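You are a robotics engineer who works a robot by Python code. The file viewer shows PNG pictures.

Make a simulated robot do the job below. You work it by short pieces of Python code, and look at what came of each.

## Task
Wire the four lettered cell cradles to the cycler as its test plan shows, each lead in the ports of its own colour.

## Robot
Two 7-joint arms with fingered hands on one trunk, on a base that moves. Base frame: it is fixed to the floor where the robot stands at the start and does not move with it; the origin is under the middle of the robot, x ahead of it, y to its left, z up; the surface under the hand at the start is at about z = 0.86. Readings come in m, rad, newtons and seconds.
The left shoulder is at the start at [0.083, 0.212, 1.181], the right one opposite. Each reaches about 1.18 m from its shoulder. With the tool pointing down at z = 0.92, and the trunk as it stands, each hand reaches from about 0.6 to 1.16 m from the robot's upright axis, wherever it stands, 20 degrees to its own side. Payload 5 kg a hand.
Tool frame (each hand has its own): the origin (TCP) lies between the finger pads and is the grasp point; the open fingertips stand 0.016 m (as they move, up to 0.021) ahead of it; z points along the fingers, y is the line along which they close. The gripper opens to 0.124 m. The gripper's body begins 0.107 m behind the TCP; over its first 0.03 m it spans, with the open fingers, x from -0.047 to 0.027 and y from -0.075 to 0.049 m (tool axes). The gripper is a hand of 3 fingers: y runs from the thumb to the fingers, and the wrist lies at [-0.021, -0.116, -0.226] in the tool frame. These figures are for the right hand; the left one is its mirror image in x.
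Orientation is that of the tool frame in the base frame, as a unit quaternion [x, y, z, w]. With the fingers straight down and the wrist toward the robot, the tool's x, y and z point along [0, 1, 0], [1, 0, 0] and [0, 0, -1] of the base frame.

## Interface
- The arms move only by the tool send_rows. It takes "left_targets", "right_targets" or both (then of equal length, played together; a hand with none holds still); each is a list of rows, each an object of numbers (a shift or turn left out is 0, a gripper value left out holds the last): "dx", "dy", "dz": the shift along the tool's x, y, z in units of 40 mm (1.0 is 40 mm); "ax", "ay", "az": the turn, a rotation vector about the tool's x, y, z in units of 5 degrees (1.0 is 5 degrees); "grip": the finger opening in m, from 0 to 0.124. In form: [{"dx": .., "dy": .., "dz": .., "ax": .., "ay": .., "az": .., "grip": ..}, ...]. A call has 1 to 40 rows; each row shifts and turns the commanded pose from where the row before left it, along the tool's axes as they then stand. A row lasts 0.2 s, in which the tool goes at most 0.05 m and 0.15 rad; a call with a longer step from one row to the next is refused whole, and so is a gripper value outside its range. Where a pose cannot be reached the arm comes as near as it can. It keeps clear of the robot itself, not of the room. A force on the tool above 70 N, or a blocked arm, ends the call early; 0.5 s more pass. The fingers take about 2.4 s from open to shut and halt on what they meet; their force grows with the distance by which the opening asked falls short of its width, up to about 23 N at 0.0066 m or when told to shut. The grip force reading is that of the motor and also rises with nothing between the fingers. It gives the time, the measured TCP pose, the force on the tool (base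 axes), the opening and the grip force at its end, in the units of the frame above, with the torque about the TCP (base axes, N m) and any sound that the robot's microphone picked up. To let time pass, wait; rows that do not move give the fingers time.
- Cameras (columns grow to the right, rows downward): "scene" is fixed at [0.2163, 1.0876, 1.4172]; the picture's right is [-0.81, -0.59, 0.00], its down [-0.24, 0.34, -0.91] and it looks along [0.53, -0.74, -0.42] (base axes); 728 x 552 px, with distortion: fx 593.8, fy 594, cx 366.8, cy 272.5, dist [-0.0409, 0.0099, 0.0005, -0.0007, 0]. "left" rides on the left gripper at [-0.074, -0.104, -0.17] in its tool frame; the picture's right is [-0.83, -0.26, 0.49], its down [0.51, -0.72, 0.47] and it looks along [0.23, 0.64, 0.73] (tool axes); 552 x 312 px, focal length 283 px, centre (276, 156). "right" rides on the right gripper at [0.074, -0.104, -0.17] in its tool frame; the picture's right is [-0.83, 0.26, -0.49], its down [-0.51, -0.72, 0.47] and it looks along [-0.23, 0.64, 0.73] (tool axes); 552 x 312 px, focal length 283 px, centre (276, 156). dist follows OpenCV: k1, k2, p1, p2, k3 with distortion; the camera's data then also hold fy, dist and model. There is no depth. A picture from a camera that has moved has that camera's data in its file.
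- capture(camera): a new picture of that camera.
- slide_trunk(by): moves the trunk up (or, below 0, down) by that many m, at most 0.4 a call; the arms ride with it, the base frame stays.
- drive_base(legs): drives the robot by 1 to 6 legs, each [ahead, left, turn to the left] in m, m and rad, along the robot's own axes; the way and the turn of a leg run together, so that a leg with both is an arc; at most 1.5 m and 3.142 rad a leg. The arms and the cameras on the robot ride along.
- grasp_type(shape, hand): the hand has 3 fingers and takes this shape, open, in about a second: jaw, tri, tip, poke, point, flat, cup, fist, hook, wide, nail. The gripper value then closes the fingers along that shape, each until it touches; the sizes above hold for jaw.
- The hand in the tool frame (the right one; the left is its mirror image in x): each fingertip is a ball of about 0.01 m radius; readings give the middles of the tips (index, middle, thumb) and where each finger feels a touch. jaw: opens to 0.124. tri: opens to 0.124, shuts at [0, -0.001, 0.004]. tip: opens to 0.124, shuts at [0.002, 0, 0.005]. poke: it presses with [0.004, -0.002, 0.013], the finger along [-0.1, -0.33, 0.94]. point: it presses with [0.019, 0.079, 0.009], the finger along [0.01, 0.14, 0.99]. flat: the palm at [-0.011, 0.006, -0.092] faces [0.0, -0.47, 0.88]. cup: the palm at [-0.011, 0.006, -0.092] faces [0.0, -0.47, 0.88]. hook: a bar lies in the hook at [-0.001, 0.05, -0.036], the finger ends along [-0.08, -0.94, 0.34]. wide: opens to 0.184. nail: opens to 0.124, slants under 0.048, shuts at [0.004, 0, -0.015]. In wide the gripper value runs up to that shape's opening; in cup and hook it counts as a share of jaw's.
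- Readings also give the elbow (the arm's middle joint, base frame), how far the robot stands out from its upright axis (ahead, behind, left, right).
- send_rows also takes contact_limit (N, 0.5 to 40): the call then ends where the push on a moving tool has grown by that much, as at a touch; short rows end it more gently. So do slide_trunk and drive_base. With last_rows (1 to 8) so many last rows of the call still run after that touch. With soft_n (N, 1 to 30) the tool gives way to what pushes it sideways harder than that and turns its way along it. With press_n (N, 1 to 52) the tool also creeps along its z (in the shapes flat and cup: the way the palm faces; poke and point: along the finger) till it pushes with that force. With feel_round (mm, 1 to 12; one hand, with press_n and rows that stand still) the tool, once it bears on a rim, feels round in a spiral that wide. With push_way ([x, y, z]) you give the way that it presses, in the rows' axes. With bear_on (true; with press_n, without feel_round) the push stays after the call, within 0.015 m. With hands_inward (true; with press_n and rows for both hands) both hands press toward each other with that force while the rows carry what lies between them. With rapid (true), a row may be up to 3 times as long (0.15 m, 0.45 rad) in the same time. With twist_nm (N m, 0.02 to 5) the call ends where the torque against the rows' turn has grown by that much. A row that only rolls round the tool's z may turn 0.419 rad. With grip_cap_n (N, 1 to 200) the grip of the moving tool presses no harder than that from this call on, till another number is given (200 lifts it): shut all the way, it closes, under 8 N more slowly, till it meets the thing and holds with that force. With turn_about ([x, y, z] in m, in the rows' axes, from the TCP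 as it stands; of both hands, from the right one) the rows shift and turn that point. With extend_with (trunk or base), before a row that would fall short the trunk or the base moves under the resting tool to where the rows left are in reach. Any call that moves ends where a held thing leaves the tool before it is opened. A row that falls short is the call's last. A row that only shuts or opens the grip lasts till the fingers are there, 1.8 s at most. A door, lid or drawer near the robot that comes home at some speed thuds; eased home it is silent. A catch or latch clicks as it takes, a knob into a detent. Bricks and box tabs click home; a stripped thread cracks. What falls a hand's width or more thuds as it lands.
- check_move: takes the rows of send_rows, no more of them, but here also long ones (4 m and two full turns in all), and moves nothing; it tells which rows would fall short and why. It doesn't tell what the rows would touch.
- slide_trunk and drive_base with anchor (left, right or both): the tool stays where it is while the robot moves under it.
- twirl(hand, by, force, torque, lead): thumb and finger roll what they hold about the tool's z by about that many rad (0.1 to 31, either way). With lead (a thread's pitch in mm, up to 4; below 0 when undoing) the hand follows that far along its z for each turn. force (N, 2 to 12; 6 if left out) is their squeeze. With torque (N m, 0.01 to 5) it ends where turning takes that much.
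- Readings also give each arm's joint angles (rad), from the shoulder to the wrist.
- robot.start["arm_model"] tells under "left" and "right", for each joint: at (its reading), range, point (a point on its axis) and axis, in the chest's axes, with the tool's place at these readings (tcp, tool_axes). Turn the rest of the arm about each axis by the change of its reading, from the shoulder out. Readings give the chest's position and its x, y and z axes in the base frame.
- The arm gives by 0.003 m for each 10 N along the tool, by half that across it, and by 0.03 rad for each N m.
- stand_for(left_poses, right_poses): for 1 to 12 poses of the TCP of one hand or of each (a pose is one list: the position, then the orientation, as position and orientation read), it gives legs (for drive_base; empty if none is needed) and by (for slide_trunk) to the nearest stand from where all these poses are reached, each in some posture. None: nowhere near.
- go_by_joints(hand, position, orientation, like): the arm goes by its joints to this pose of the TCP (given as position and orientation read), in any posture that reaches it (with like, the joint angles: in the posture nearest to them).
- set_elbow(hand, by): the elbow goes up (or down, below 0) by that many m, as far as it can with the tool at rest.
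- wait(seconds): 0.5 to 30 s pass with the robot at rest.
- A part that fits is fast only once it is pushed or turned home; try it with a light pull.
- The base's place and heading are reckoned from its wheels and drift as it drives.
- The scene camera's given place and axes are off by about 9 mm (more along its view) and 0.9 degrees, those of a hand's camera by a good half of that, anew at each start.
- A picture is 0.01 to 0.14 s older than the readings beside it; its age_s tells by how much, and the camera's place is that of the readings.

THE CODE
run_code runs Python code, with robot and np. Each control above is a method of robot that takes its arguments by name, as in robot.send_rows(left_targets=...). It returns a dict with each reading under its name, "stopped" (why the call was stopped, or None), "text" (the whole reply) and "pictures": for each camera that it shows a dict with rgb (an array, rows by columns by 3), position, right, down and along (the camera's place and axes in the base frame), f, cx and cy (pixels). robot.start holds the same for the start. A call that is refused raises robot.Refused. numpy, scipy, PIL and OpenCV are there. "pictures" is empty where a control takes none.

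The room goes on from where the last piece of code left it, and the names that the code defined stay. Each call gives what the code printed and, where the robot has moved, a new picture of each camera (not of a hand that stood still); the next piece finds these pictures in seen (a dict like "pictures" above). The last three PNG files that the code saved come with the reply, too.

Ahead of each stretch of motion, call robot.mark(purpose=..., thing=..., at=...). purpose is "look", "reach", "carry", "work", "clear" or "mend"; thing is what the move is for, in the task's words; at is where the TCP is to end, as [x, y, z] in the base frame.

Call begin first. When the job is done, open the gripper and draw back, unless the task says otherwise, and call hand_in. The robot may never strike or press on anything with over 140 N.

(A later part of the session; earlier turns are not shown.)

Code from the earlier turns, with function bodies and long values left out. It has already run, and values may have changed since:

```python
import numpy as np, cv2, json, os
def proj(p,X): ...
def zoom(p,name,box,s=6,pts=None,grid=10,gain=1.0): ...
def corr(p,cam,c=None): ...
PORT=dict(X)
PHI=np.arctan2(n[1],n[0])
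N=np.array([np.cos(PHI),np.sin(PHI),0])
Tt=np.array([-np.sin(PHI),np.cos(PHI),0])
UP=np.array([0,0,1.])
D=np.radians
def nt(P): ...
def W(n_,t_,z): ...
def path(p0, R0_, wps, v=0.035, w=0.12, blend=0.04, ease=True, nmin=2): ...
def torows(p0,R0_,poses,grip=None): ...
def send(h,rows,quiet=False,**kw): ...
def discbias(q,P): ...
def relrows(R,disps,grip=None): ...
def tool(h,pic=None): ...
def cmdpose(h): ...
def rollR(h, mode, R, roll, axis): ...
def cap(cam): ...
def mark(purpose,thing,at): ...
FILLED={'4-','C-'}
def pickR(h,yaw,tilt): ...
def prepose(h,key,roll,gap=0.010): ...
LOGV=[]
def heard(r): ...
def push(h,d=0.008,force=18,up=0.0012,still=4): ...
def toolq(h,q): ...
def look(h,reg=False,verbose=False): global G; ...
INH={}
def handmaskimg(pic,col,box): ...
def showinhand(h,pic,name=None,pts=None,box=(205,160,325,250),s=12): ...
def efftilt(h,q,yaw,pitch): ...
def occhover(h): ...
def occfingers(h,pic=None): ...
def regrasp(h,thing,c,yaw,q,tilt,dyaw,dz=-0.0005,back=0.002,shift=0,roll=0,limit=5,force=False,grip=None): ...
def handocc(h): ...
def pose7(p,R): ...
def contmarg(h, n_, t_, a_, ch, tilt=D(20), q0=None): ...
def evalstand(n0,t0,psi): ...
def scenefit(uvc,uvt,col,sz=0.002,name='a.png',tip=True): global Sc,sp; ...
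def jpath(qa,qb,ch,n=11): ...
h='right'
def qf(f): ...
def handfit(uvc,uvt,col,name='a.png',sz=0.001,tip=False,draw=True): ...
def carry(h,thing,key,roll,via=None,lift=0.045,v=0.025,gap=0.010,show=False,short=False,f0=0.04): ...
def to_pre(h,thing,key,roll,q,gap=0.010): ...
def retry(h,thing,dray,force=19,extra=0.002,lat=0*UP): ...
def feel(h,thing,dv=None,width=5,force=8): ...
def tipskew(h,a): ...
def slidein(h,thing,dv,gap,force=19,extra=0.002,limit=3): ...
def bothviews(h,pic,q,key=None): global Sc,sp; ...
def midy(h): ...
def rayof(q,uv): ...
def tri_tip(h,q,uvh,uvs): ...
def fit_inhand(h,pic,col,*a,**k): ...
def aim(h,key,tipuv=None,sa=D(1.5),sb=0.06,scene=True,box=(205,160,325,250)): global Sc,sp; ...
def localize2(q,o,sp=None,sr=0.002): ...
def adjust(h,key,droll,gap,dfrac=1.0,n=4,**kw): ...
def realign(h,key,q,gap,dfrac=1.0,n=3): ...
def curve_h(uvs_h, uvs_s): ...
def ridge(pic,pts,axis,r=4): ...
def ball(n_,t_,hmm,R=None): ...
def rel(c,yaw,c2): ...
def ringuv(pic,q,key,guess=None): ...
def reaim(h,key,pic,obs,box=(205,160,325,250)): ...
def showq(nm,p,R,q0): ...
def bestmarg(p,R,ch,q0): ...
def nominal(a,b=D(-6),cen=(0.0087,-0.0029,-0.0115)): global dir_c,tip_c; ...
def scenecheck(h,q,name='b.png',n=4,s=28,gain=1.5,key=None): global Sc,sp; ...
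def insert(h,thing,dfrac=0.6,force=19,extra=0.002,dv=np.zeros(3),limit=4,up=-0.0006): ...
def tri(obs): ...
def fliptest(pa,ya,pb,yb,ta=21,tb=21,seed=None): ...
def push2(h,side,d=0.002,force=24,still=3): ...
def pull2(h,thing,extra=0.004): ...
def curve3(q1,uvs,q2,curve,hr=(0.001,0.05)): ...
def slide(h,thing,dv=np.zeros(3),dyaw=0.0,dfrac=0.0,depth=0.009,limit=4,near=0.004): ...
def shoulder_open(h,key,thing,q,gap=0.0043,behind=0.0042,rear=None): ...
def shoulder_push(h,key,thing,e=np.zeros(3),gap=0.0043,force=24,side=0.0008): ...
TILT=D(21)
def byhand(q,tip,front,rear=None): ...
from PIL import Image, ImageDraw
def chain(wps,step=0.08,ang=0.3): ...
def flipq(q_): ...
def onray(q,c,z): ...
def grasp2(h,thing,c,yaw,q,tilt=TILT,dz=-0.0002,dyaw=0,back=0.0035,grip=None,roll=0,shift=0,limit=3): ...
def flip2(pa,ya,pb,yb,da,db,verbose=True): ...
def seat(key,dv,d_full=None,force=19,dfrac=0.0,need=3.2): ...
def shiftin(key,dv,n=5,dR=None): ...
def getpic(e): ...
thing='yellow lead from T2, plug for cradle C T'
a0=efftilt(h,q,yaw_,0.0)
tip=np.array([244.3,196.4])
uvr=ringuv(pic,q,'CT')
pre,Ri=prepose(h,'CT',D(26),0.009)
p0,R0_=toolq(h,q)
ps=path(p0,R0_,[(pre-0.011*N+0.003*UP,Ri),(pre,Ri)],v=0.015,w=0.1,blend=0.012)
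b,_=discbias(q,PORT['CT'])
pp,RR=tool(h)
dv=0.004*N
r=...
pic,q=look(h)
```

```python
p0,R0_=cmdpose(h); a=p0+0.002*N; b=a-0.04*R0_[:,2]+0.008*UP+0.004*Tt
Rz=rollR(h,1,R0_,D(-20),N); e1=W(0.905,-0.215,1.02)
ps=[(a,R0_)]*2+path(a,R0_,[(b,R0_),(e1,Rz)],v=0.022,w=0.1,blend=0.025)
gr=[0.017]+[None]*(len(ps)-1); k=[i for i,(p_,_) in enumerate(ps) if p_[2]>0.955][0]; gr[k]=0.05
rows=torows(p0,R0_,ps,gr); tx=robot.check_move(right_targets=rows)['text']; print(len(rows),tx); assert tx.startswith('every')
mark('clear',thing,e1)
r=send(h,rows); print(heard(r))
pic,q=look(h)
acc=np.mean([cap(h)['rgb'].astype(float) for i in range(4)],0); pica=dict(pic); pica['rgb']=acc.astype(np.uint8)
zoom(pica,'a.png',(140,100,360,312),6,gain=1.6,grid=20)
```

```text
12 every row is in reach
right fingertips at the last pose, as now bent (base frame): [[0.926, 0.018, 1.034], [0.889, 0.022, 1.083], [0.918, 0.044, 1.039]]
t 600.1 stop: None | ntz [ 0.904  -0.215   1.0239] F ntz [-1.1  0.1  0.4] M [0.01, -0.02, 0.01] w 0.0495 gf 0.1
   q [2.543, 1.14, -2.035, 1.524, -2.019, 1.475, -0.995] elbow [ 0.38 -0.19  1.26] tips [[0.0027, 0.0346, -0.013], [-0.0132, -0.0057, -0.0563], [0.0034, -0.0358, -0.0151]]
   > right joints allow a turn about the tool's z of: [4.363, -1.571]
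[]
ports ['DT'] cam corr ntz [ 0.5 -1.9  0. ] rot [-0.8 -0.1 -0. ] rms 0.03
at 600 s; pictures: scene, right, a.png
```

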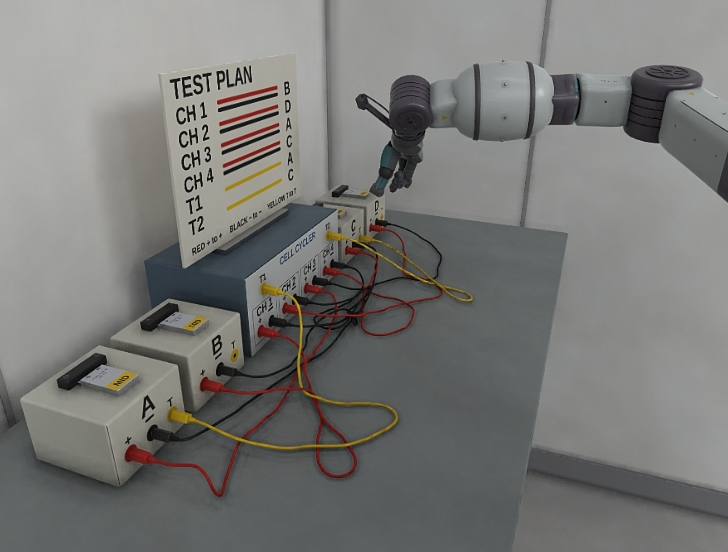

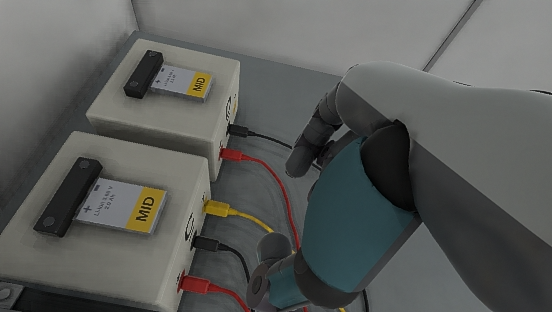

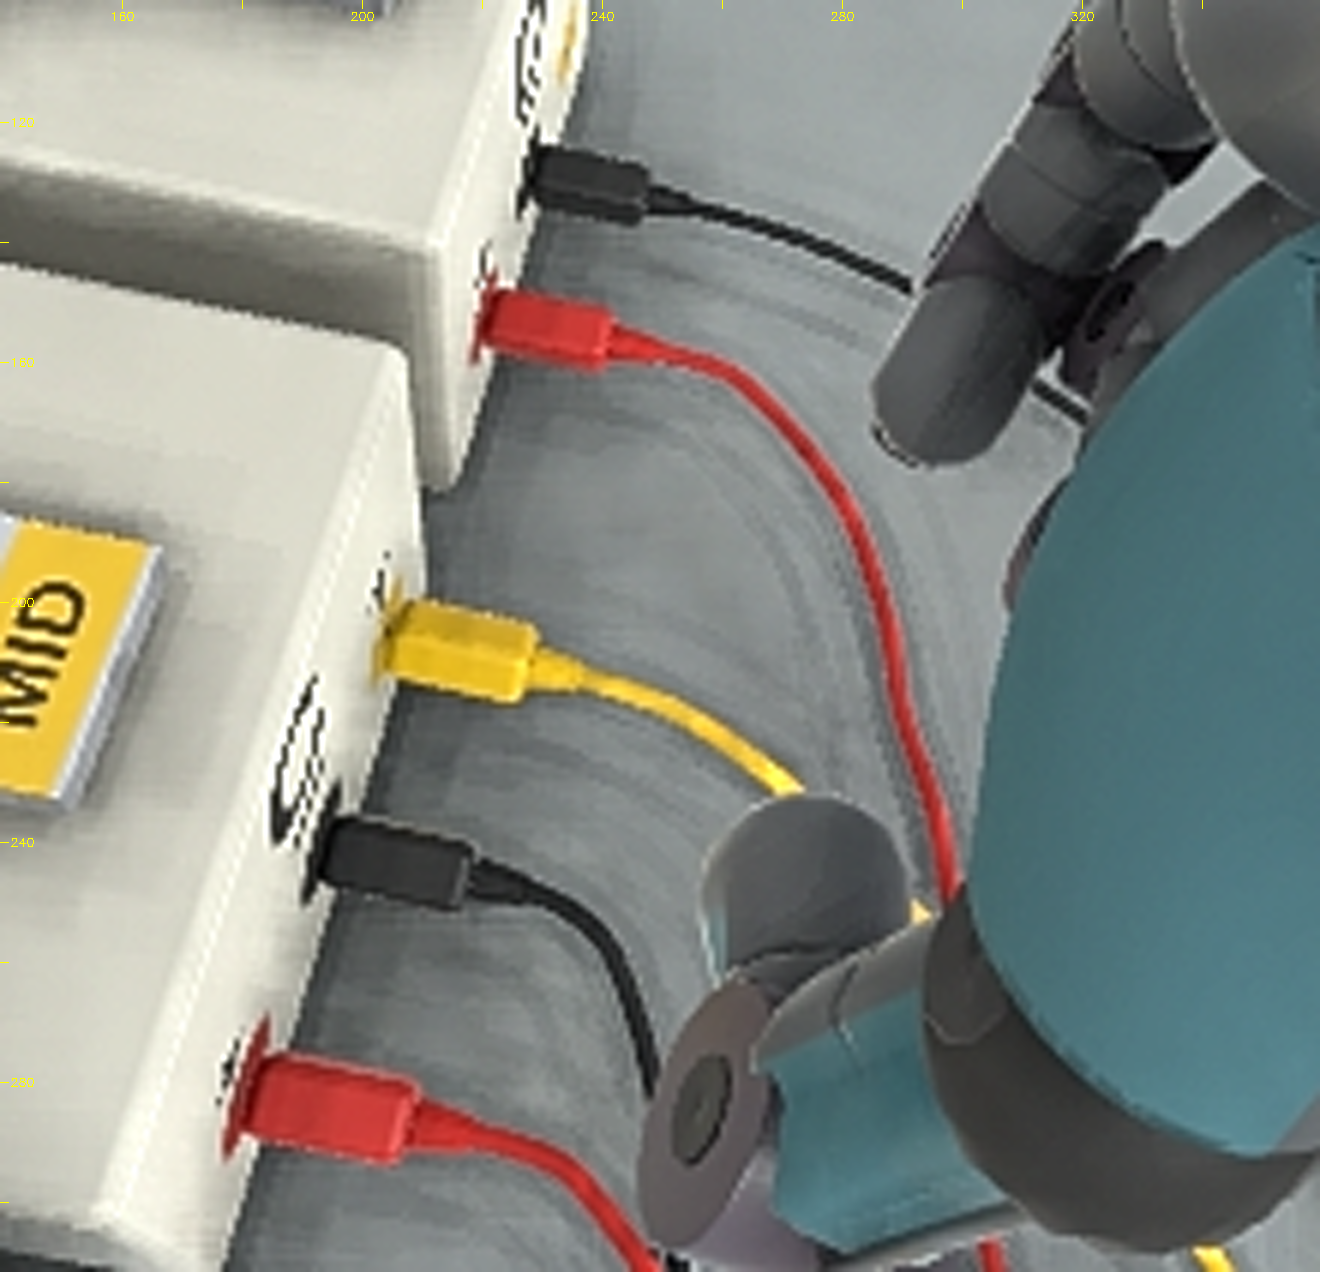

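```python
p0,R0_=cmdpose(h); e2=W(0.64,-0.15,1.04); R2=pickR(h,PHI+D(62),TILT)
ps=path(p0,R0_,[(e2,R2)],v=0.03,w=0.12); rows=torows(p0,R0_,ps,[0.11]+[None]*(len(ps)-1))
tx=robot.check_move(right_targets=rows)['text']; print(len(rows),tx); assert tx.startswith('every')
mark('clear','the wired cycler and cradles',e2)
r=send(h,rows); print(heard(r))
pic,q=look(h)
acc=np.mean([cap(h)['rgb'].astype(float) for i in range(4)],0); pica=dict(pic); pica['rgb']=acc.astype(np.uint8)
zoom(pica,'a.png',(0,0,380,260),4,gain=1.6,grid=40)
acc=np.mean([cap('scene')['rgb'].astype(float) for i in range(6)],0); sp=cap('scene'); Sc=corr(sp,'scene'); sp=dict(sp); sp['rgb']=acc.astype(np.uint8)
zoom(sp,'b.png',(240,190,490,360),6,gain=1.6,grid=20)
zoom(sp,'c.png',(100,50,420,500),3,gain=1.4,grid=40)
```

```text
12 every row is in reach
right fingertips at the last pose, as now bent (base frame): [[0.683, 0.01, 1.055], [0.635, -0.006, 1.09], [0.616, 0.033, 1.057]]
t 603.0 stop: None | ntz [ 0.6386 -0.1491  1.0416] F ntz [ 0.6  0.  -0.4] M [0.02, -0.02, -0.01] w 0.11 gf 0.1
   q [2.571, 1.904, -1.766, 2.138, -1.805, 1.161, -2.224] elbow [ 0.05 -0.2   1.13] tips [[0.0008, 0.0644, 0.005], [-0.0132, -0.0057, -0.0563], [0.0009, -0.0664, 0.004]]
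   > right joints allow a turn about the tool's z of: [1.571, -0.524]
[]
ports ['DT'] cam corr ntz [ 0.4  1.2 -0. ] rot [0.7 0.3 0.5] rms 0.03
at 603 s; pictures: scene, right, a.png, b.png, c.png
```

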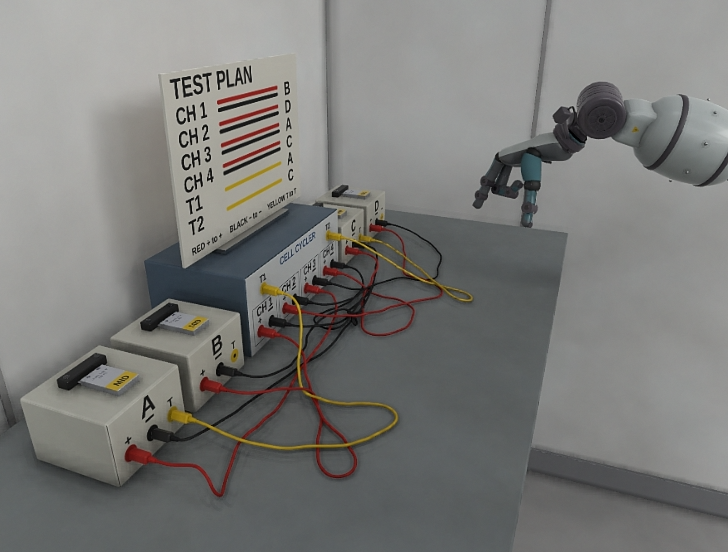

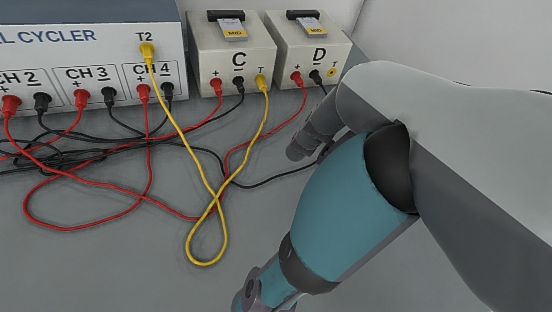

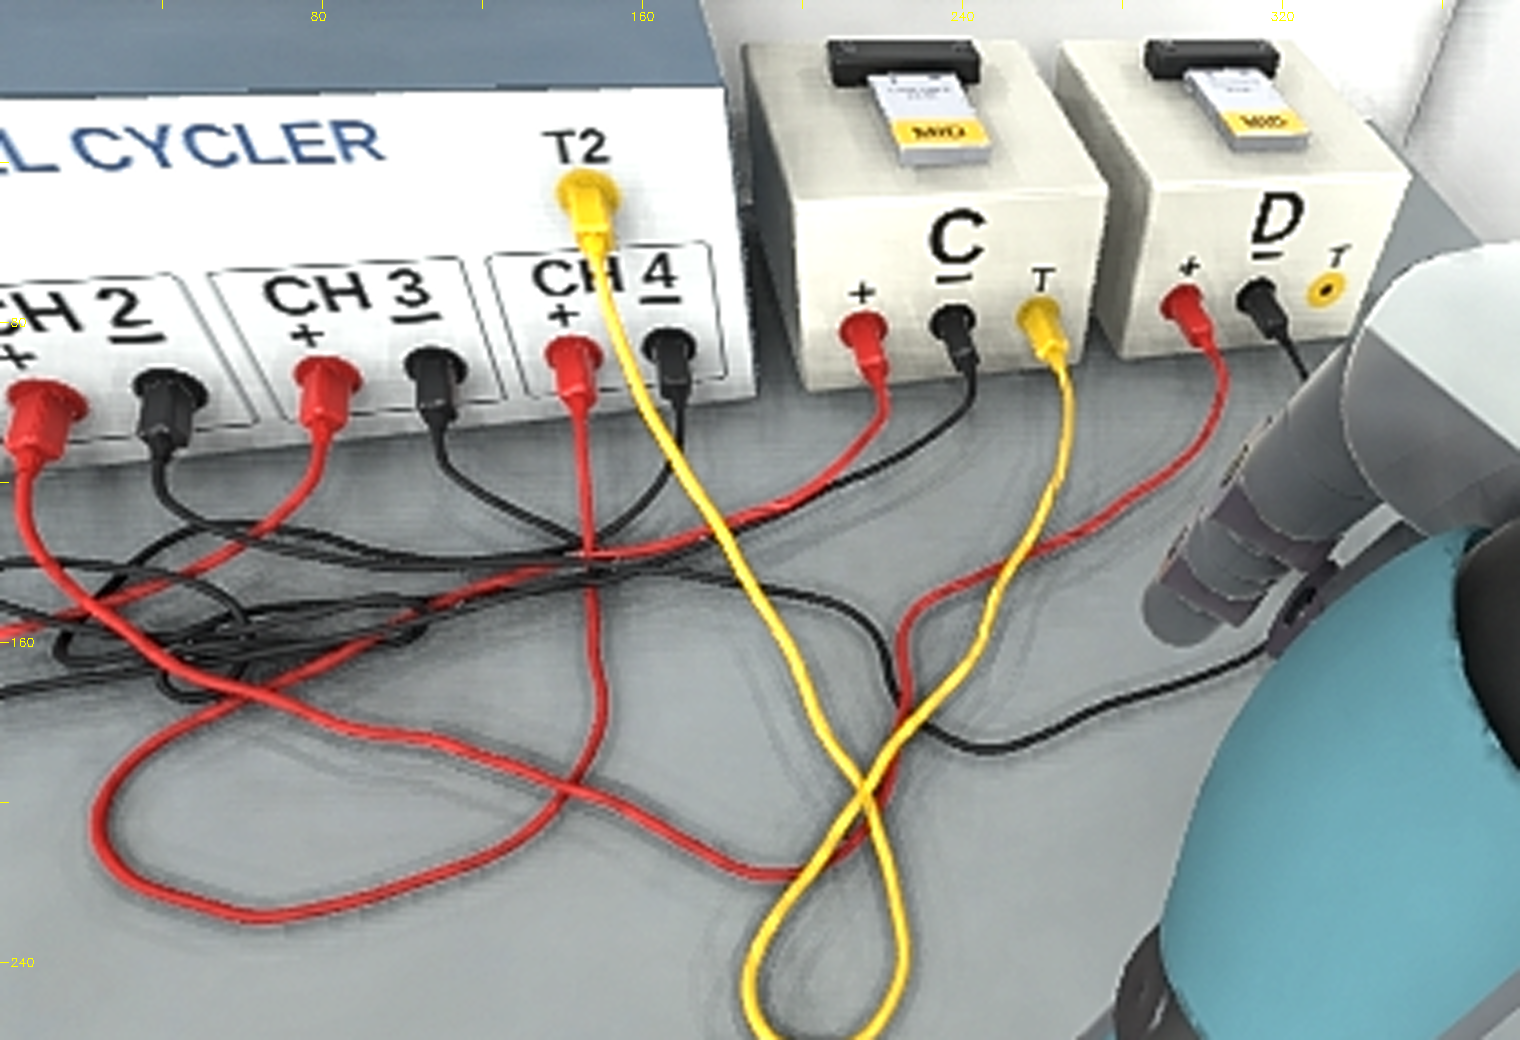

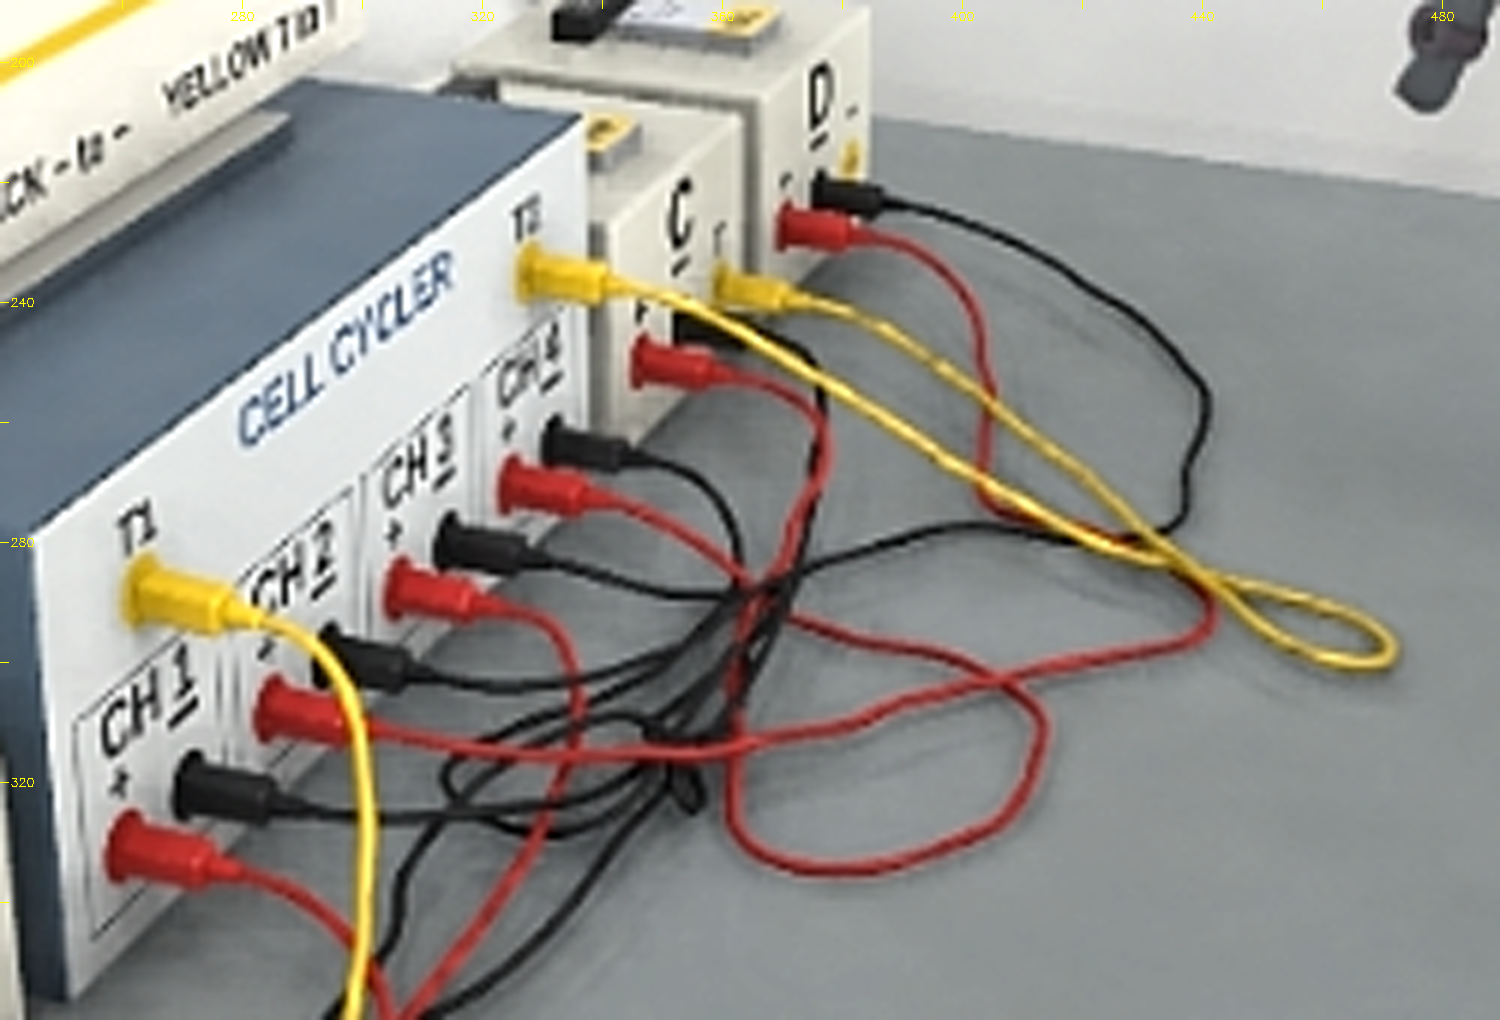

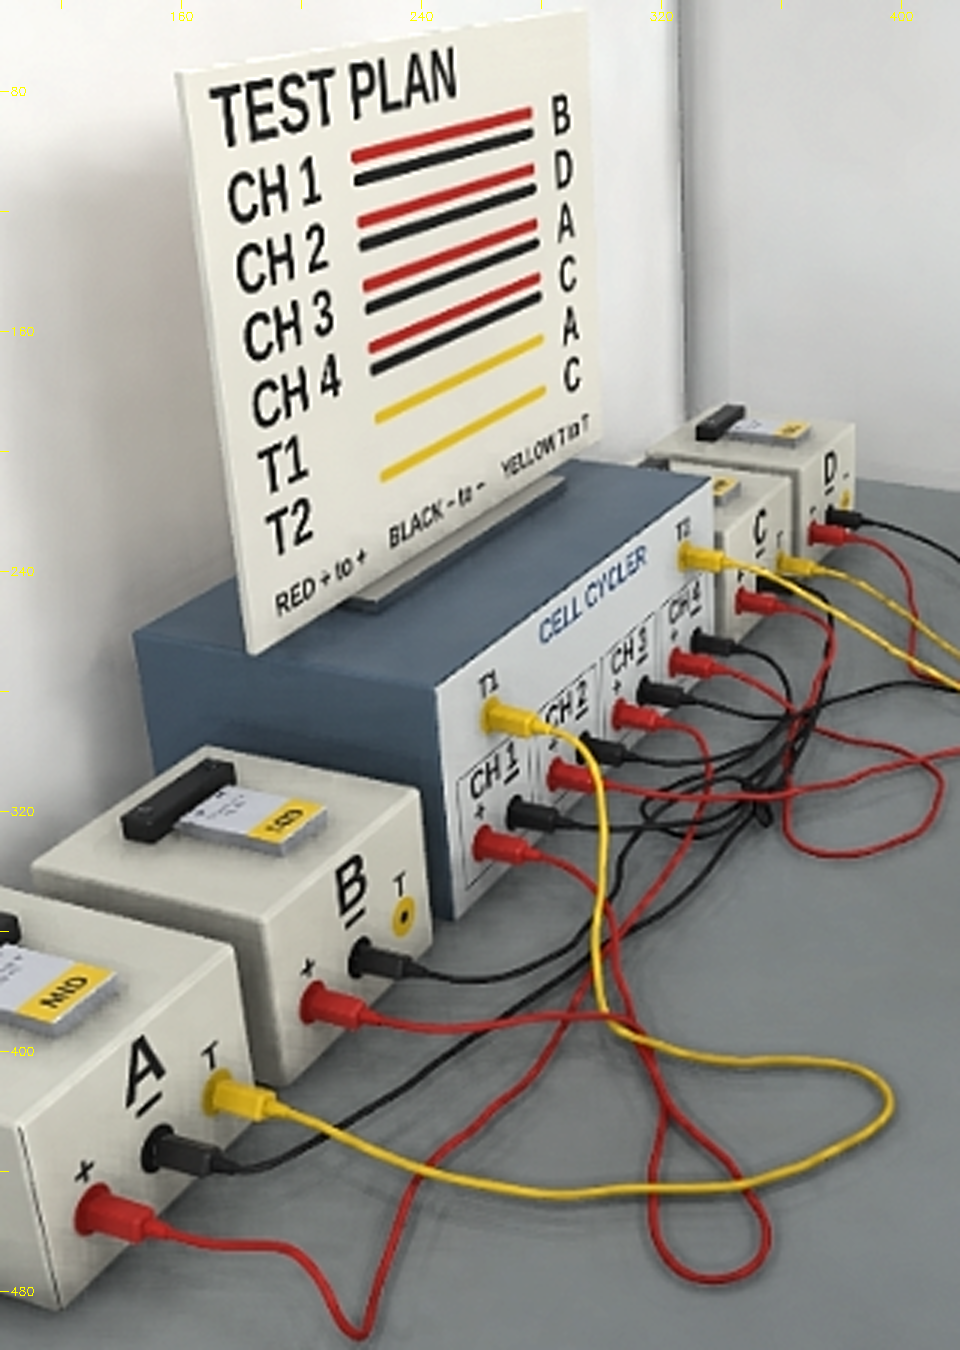

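```python
print(sorted(FILLED),len(FILLED))
tiles=[]
order=['A+','A-','AT','B+','B-','1+','1-','T1','2+','2-','3+','3-','4+','4-','T2','C+','C-','CT','D+','D-']
for k in order:
    cc=PORT[k]-0.0135*N; u,v=proj(Sc,cc)[0]; sc=abs((proj(Sc,cc+0.001*N)[0]-proj(Sc,cc)[0])[0])
    hw=34*sc; S=140/hw
    X,Y=np.meshgrid(np.arange(280),np.arange(200)); U=(u+(X-140)/S).astype(np.float32); V=(v+(Y-100)/S).astype(np.float32)
    o=cv2.remap(np.clip(sp['rgb']*1.9,0,255).astype(np.uint8),U,V,cv2.INTER_CUBIC)
    for d_ in (0,0.027):
        sq=np.array([PORT[k]-d_*N+a_*0.006*Tt+b_*0.006*UP for a_,b_ in [(-1,-1),(1,-1),(1,1),(-1,1)]])
        cv2.polylines(o,[np.round((proj(Sc,sq)-[u,v])*S+[140,100]).astype(np.int32)],True,(0,255,255),1)
    cv2.putText(o,k,(5,22),0,0.7,(255,0,255),2); tiles.append(o)
Image.fromarray(np.vstack([np.hstack(tiles[i:i+5]) for i in range(0,20,5)])).save('a.png')
s0=robot.start['pictures']['scene']['rgb'].astype(float); s1=sp['rgb'].astype(float); s0*=s1[20:60,20:120].mean()/s0[20:60,20:120].mean()
Image.fromarray(cv2.resize(np.clip(np.abs(s1-s0)*4,0,255).astype(np.uint8),None,fx=1.6,fy=1.6)).save('b.png')
idx=[i for i in range(150,len(LOGV)) if abs(nt(getpic(LOGV[i])['position'])[0]-0.80)<0.04 and nt(getpic(LOGV[i])['position'])[1]>0.28]
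print(idx)
A=getpic(LOGV[idx[0]])['rgb'][0:200,80:330]; B=pica['rgb'][90:210,0:190]
A=cv2.resize(np.clip(A*2.6,0,255).astype(np.uint8),None,fx=5.4,fy=5.4,interpolation=cv2.INTER_CUBIC)
Image.fromarray(A).save('c.png')
```

```text
['1+', '1-', '2+', '2-', '3+', '3-', '4+', '4-', 'A+', 'A-', 'AT', 'B+', 'B-', 'C+', 'C-', 'CT', 'D+', 'D-', 'T1', 'T2'] 20
[167, 168]
at 603 s; pictures: a.png, b.png, c.png
```

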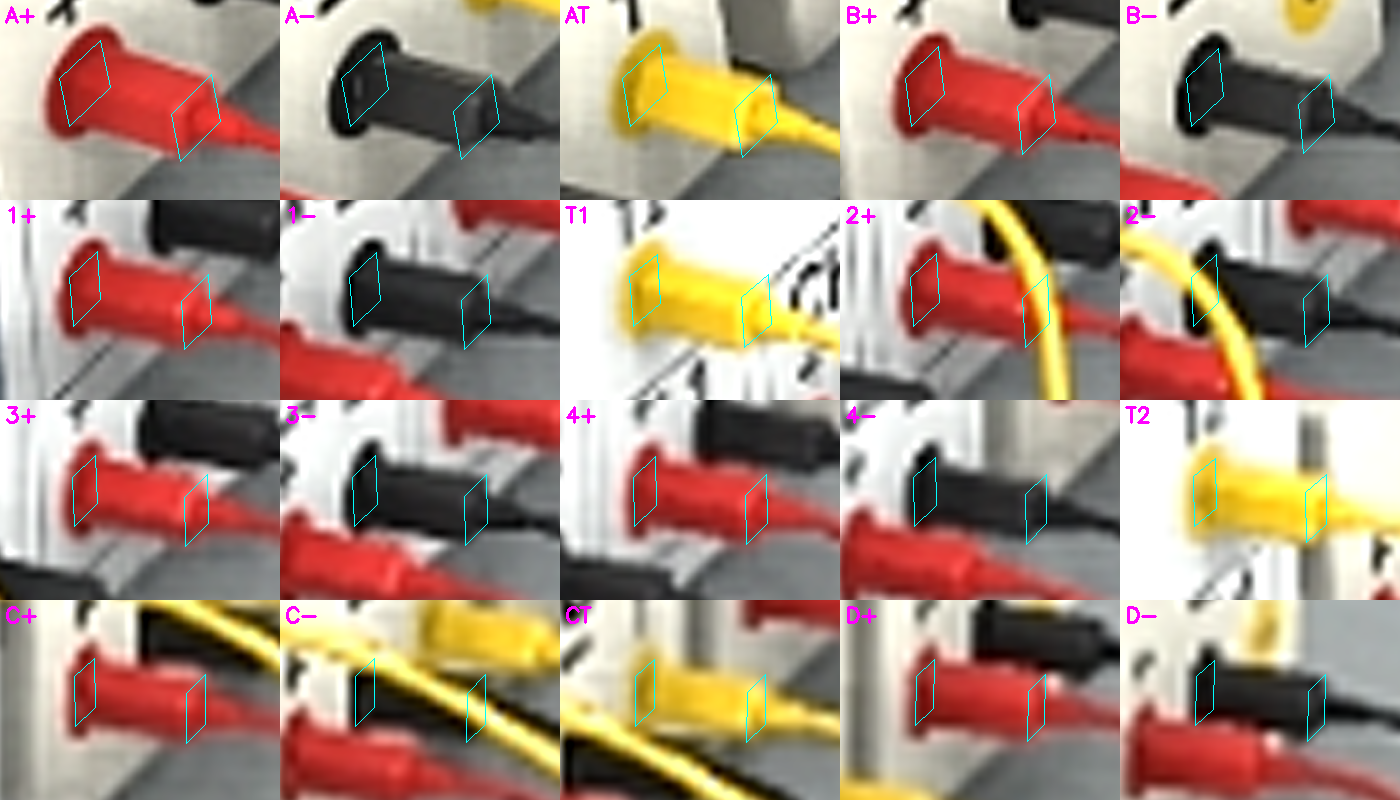

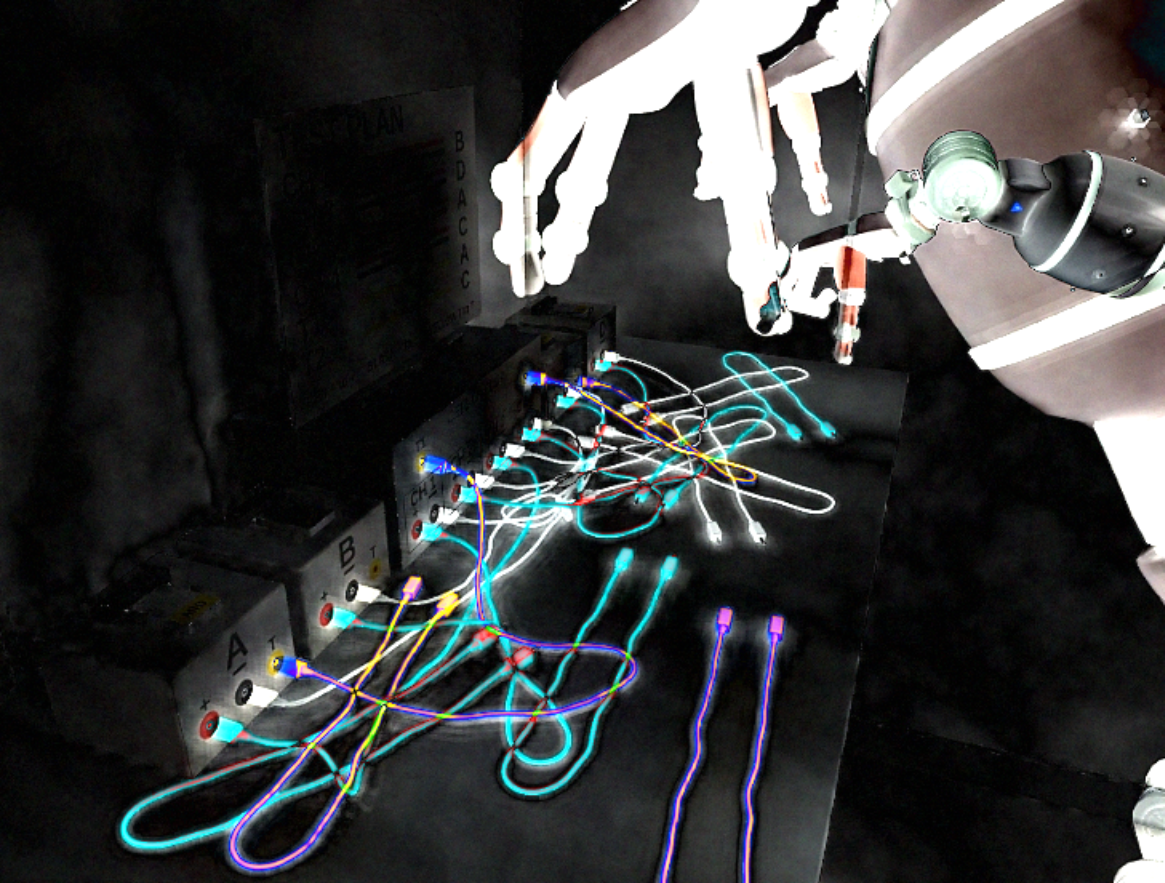

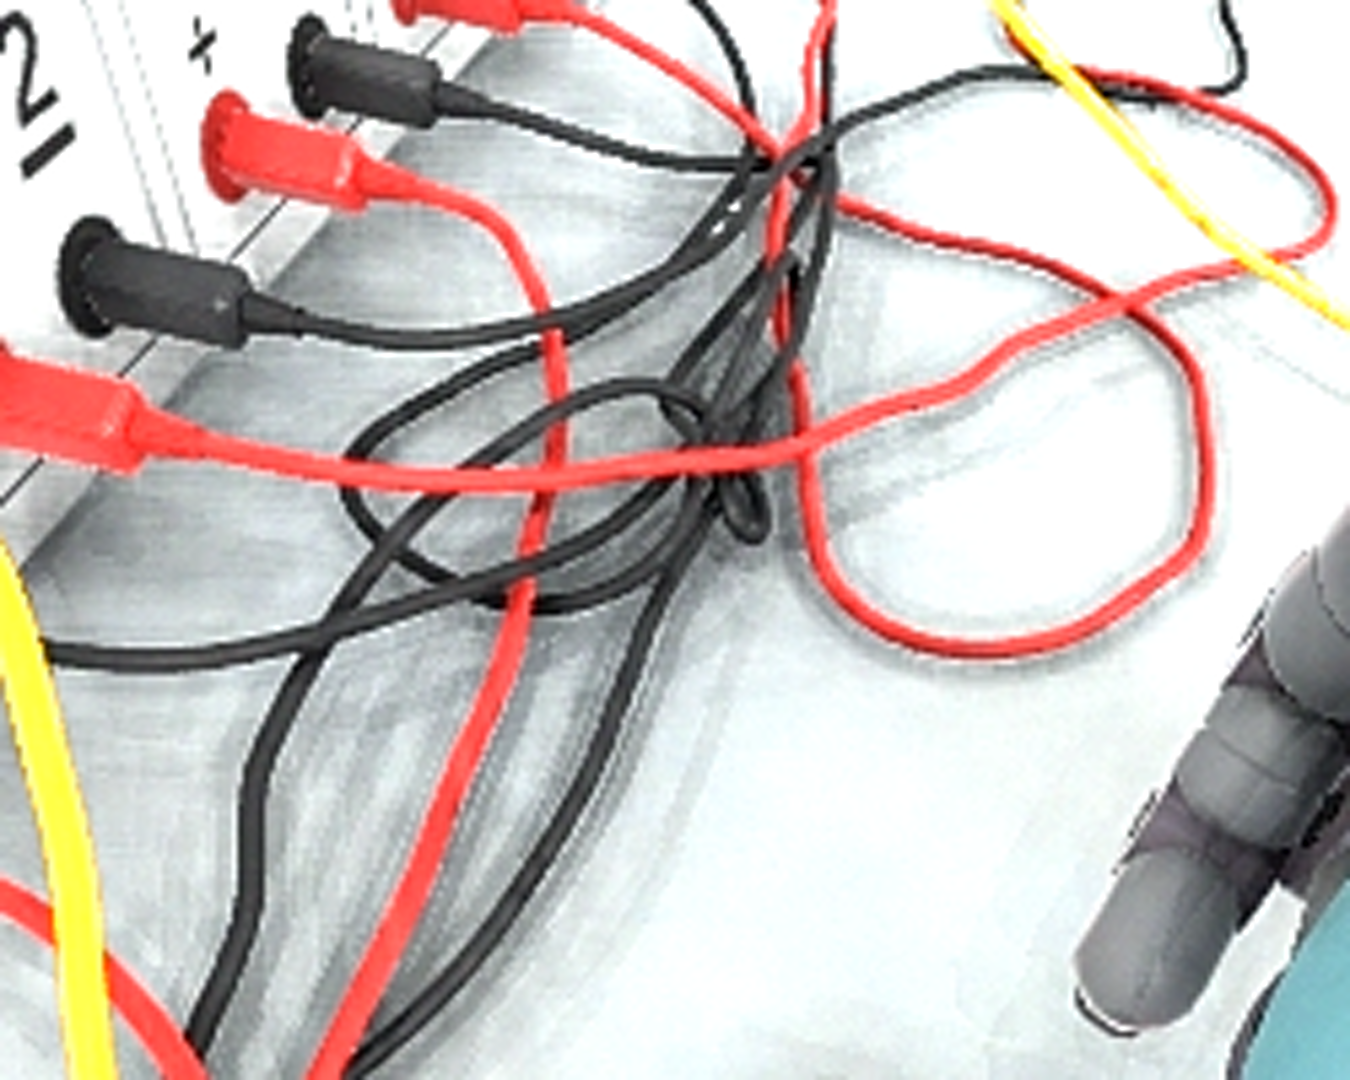

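Request:
hand_in()

```text
Handed in.
```

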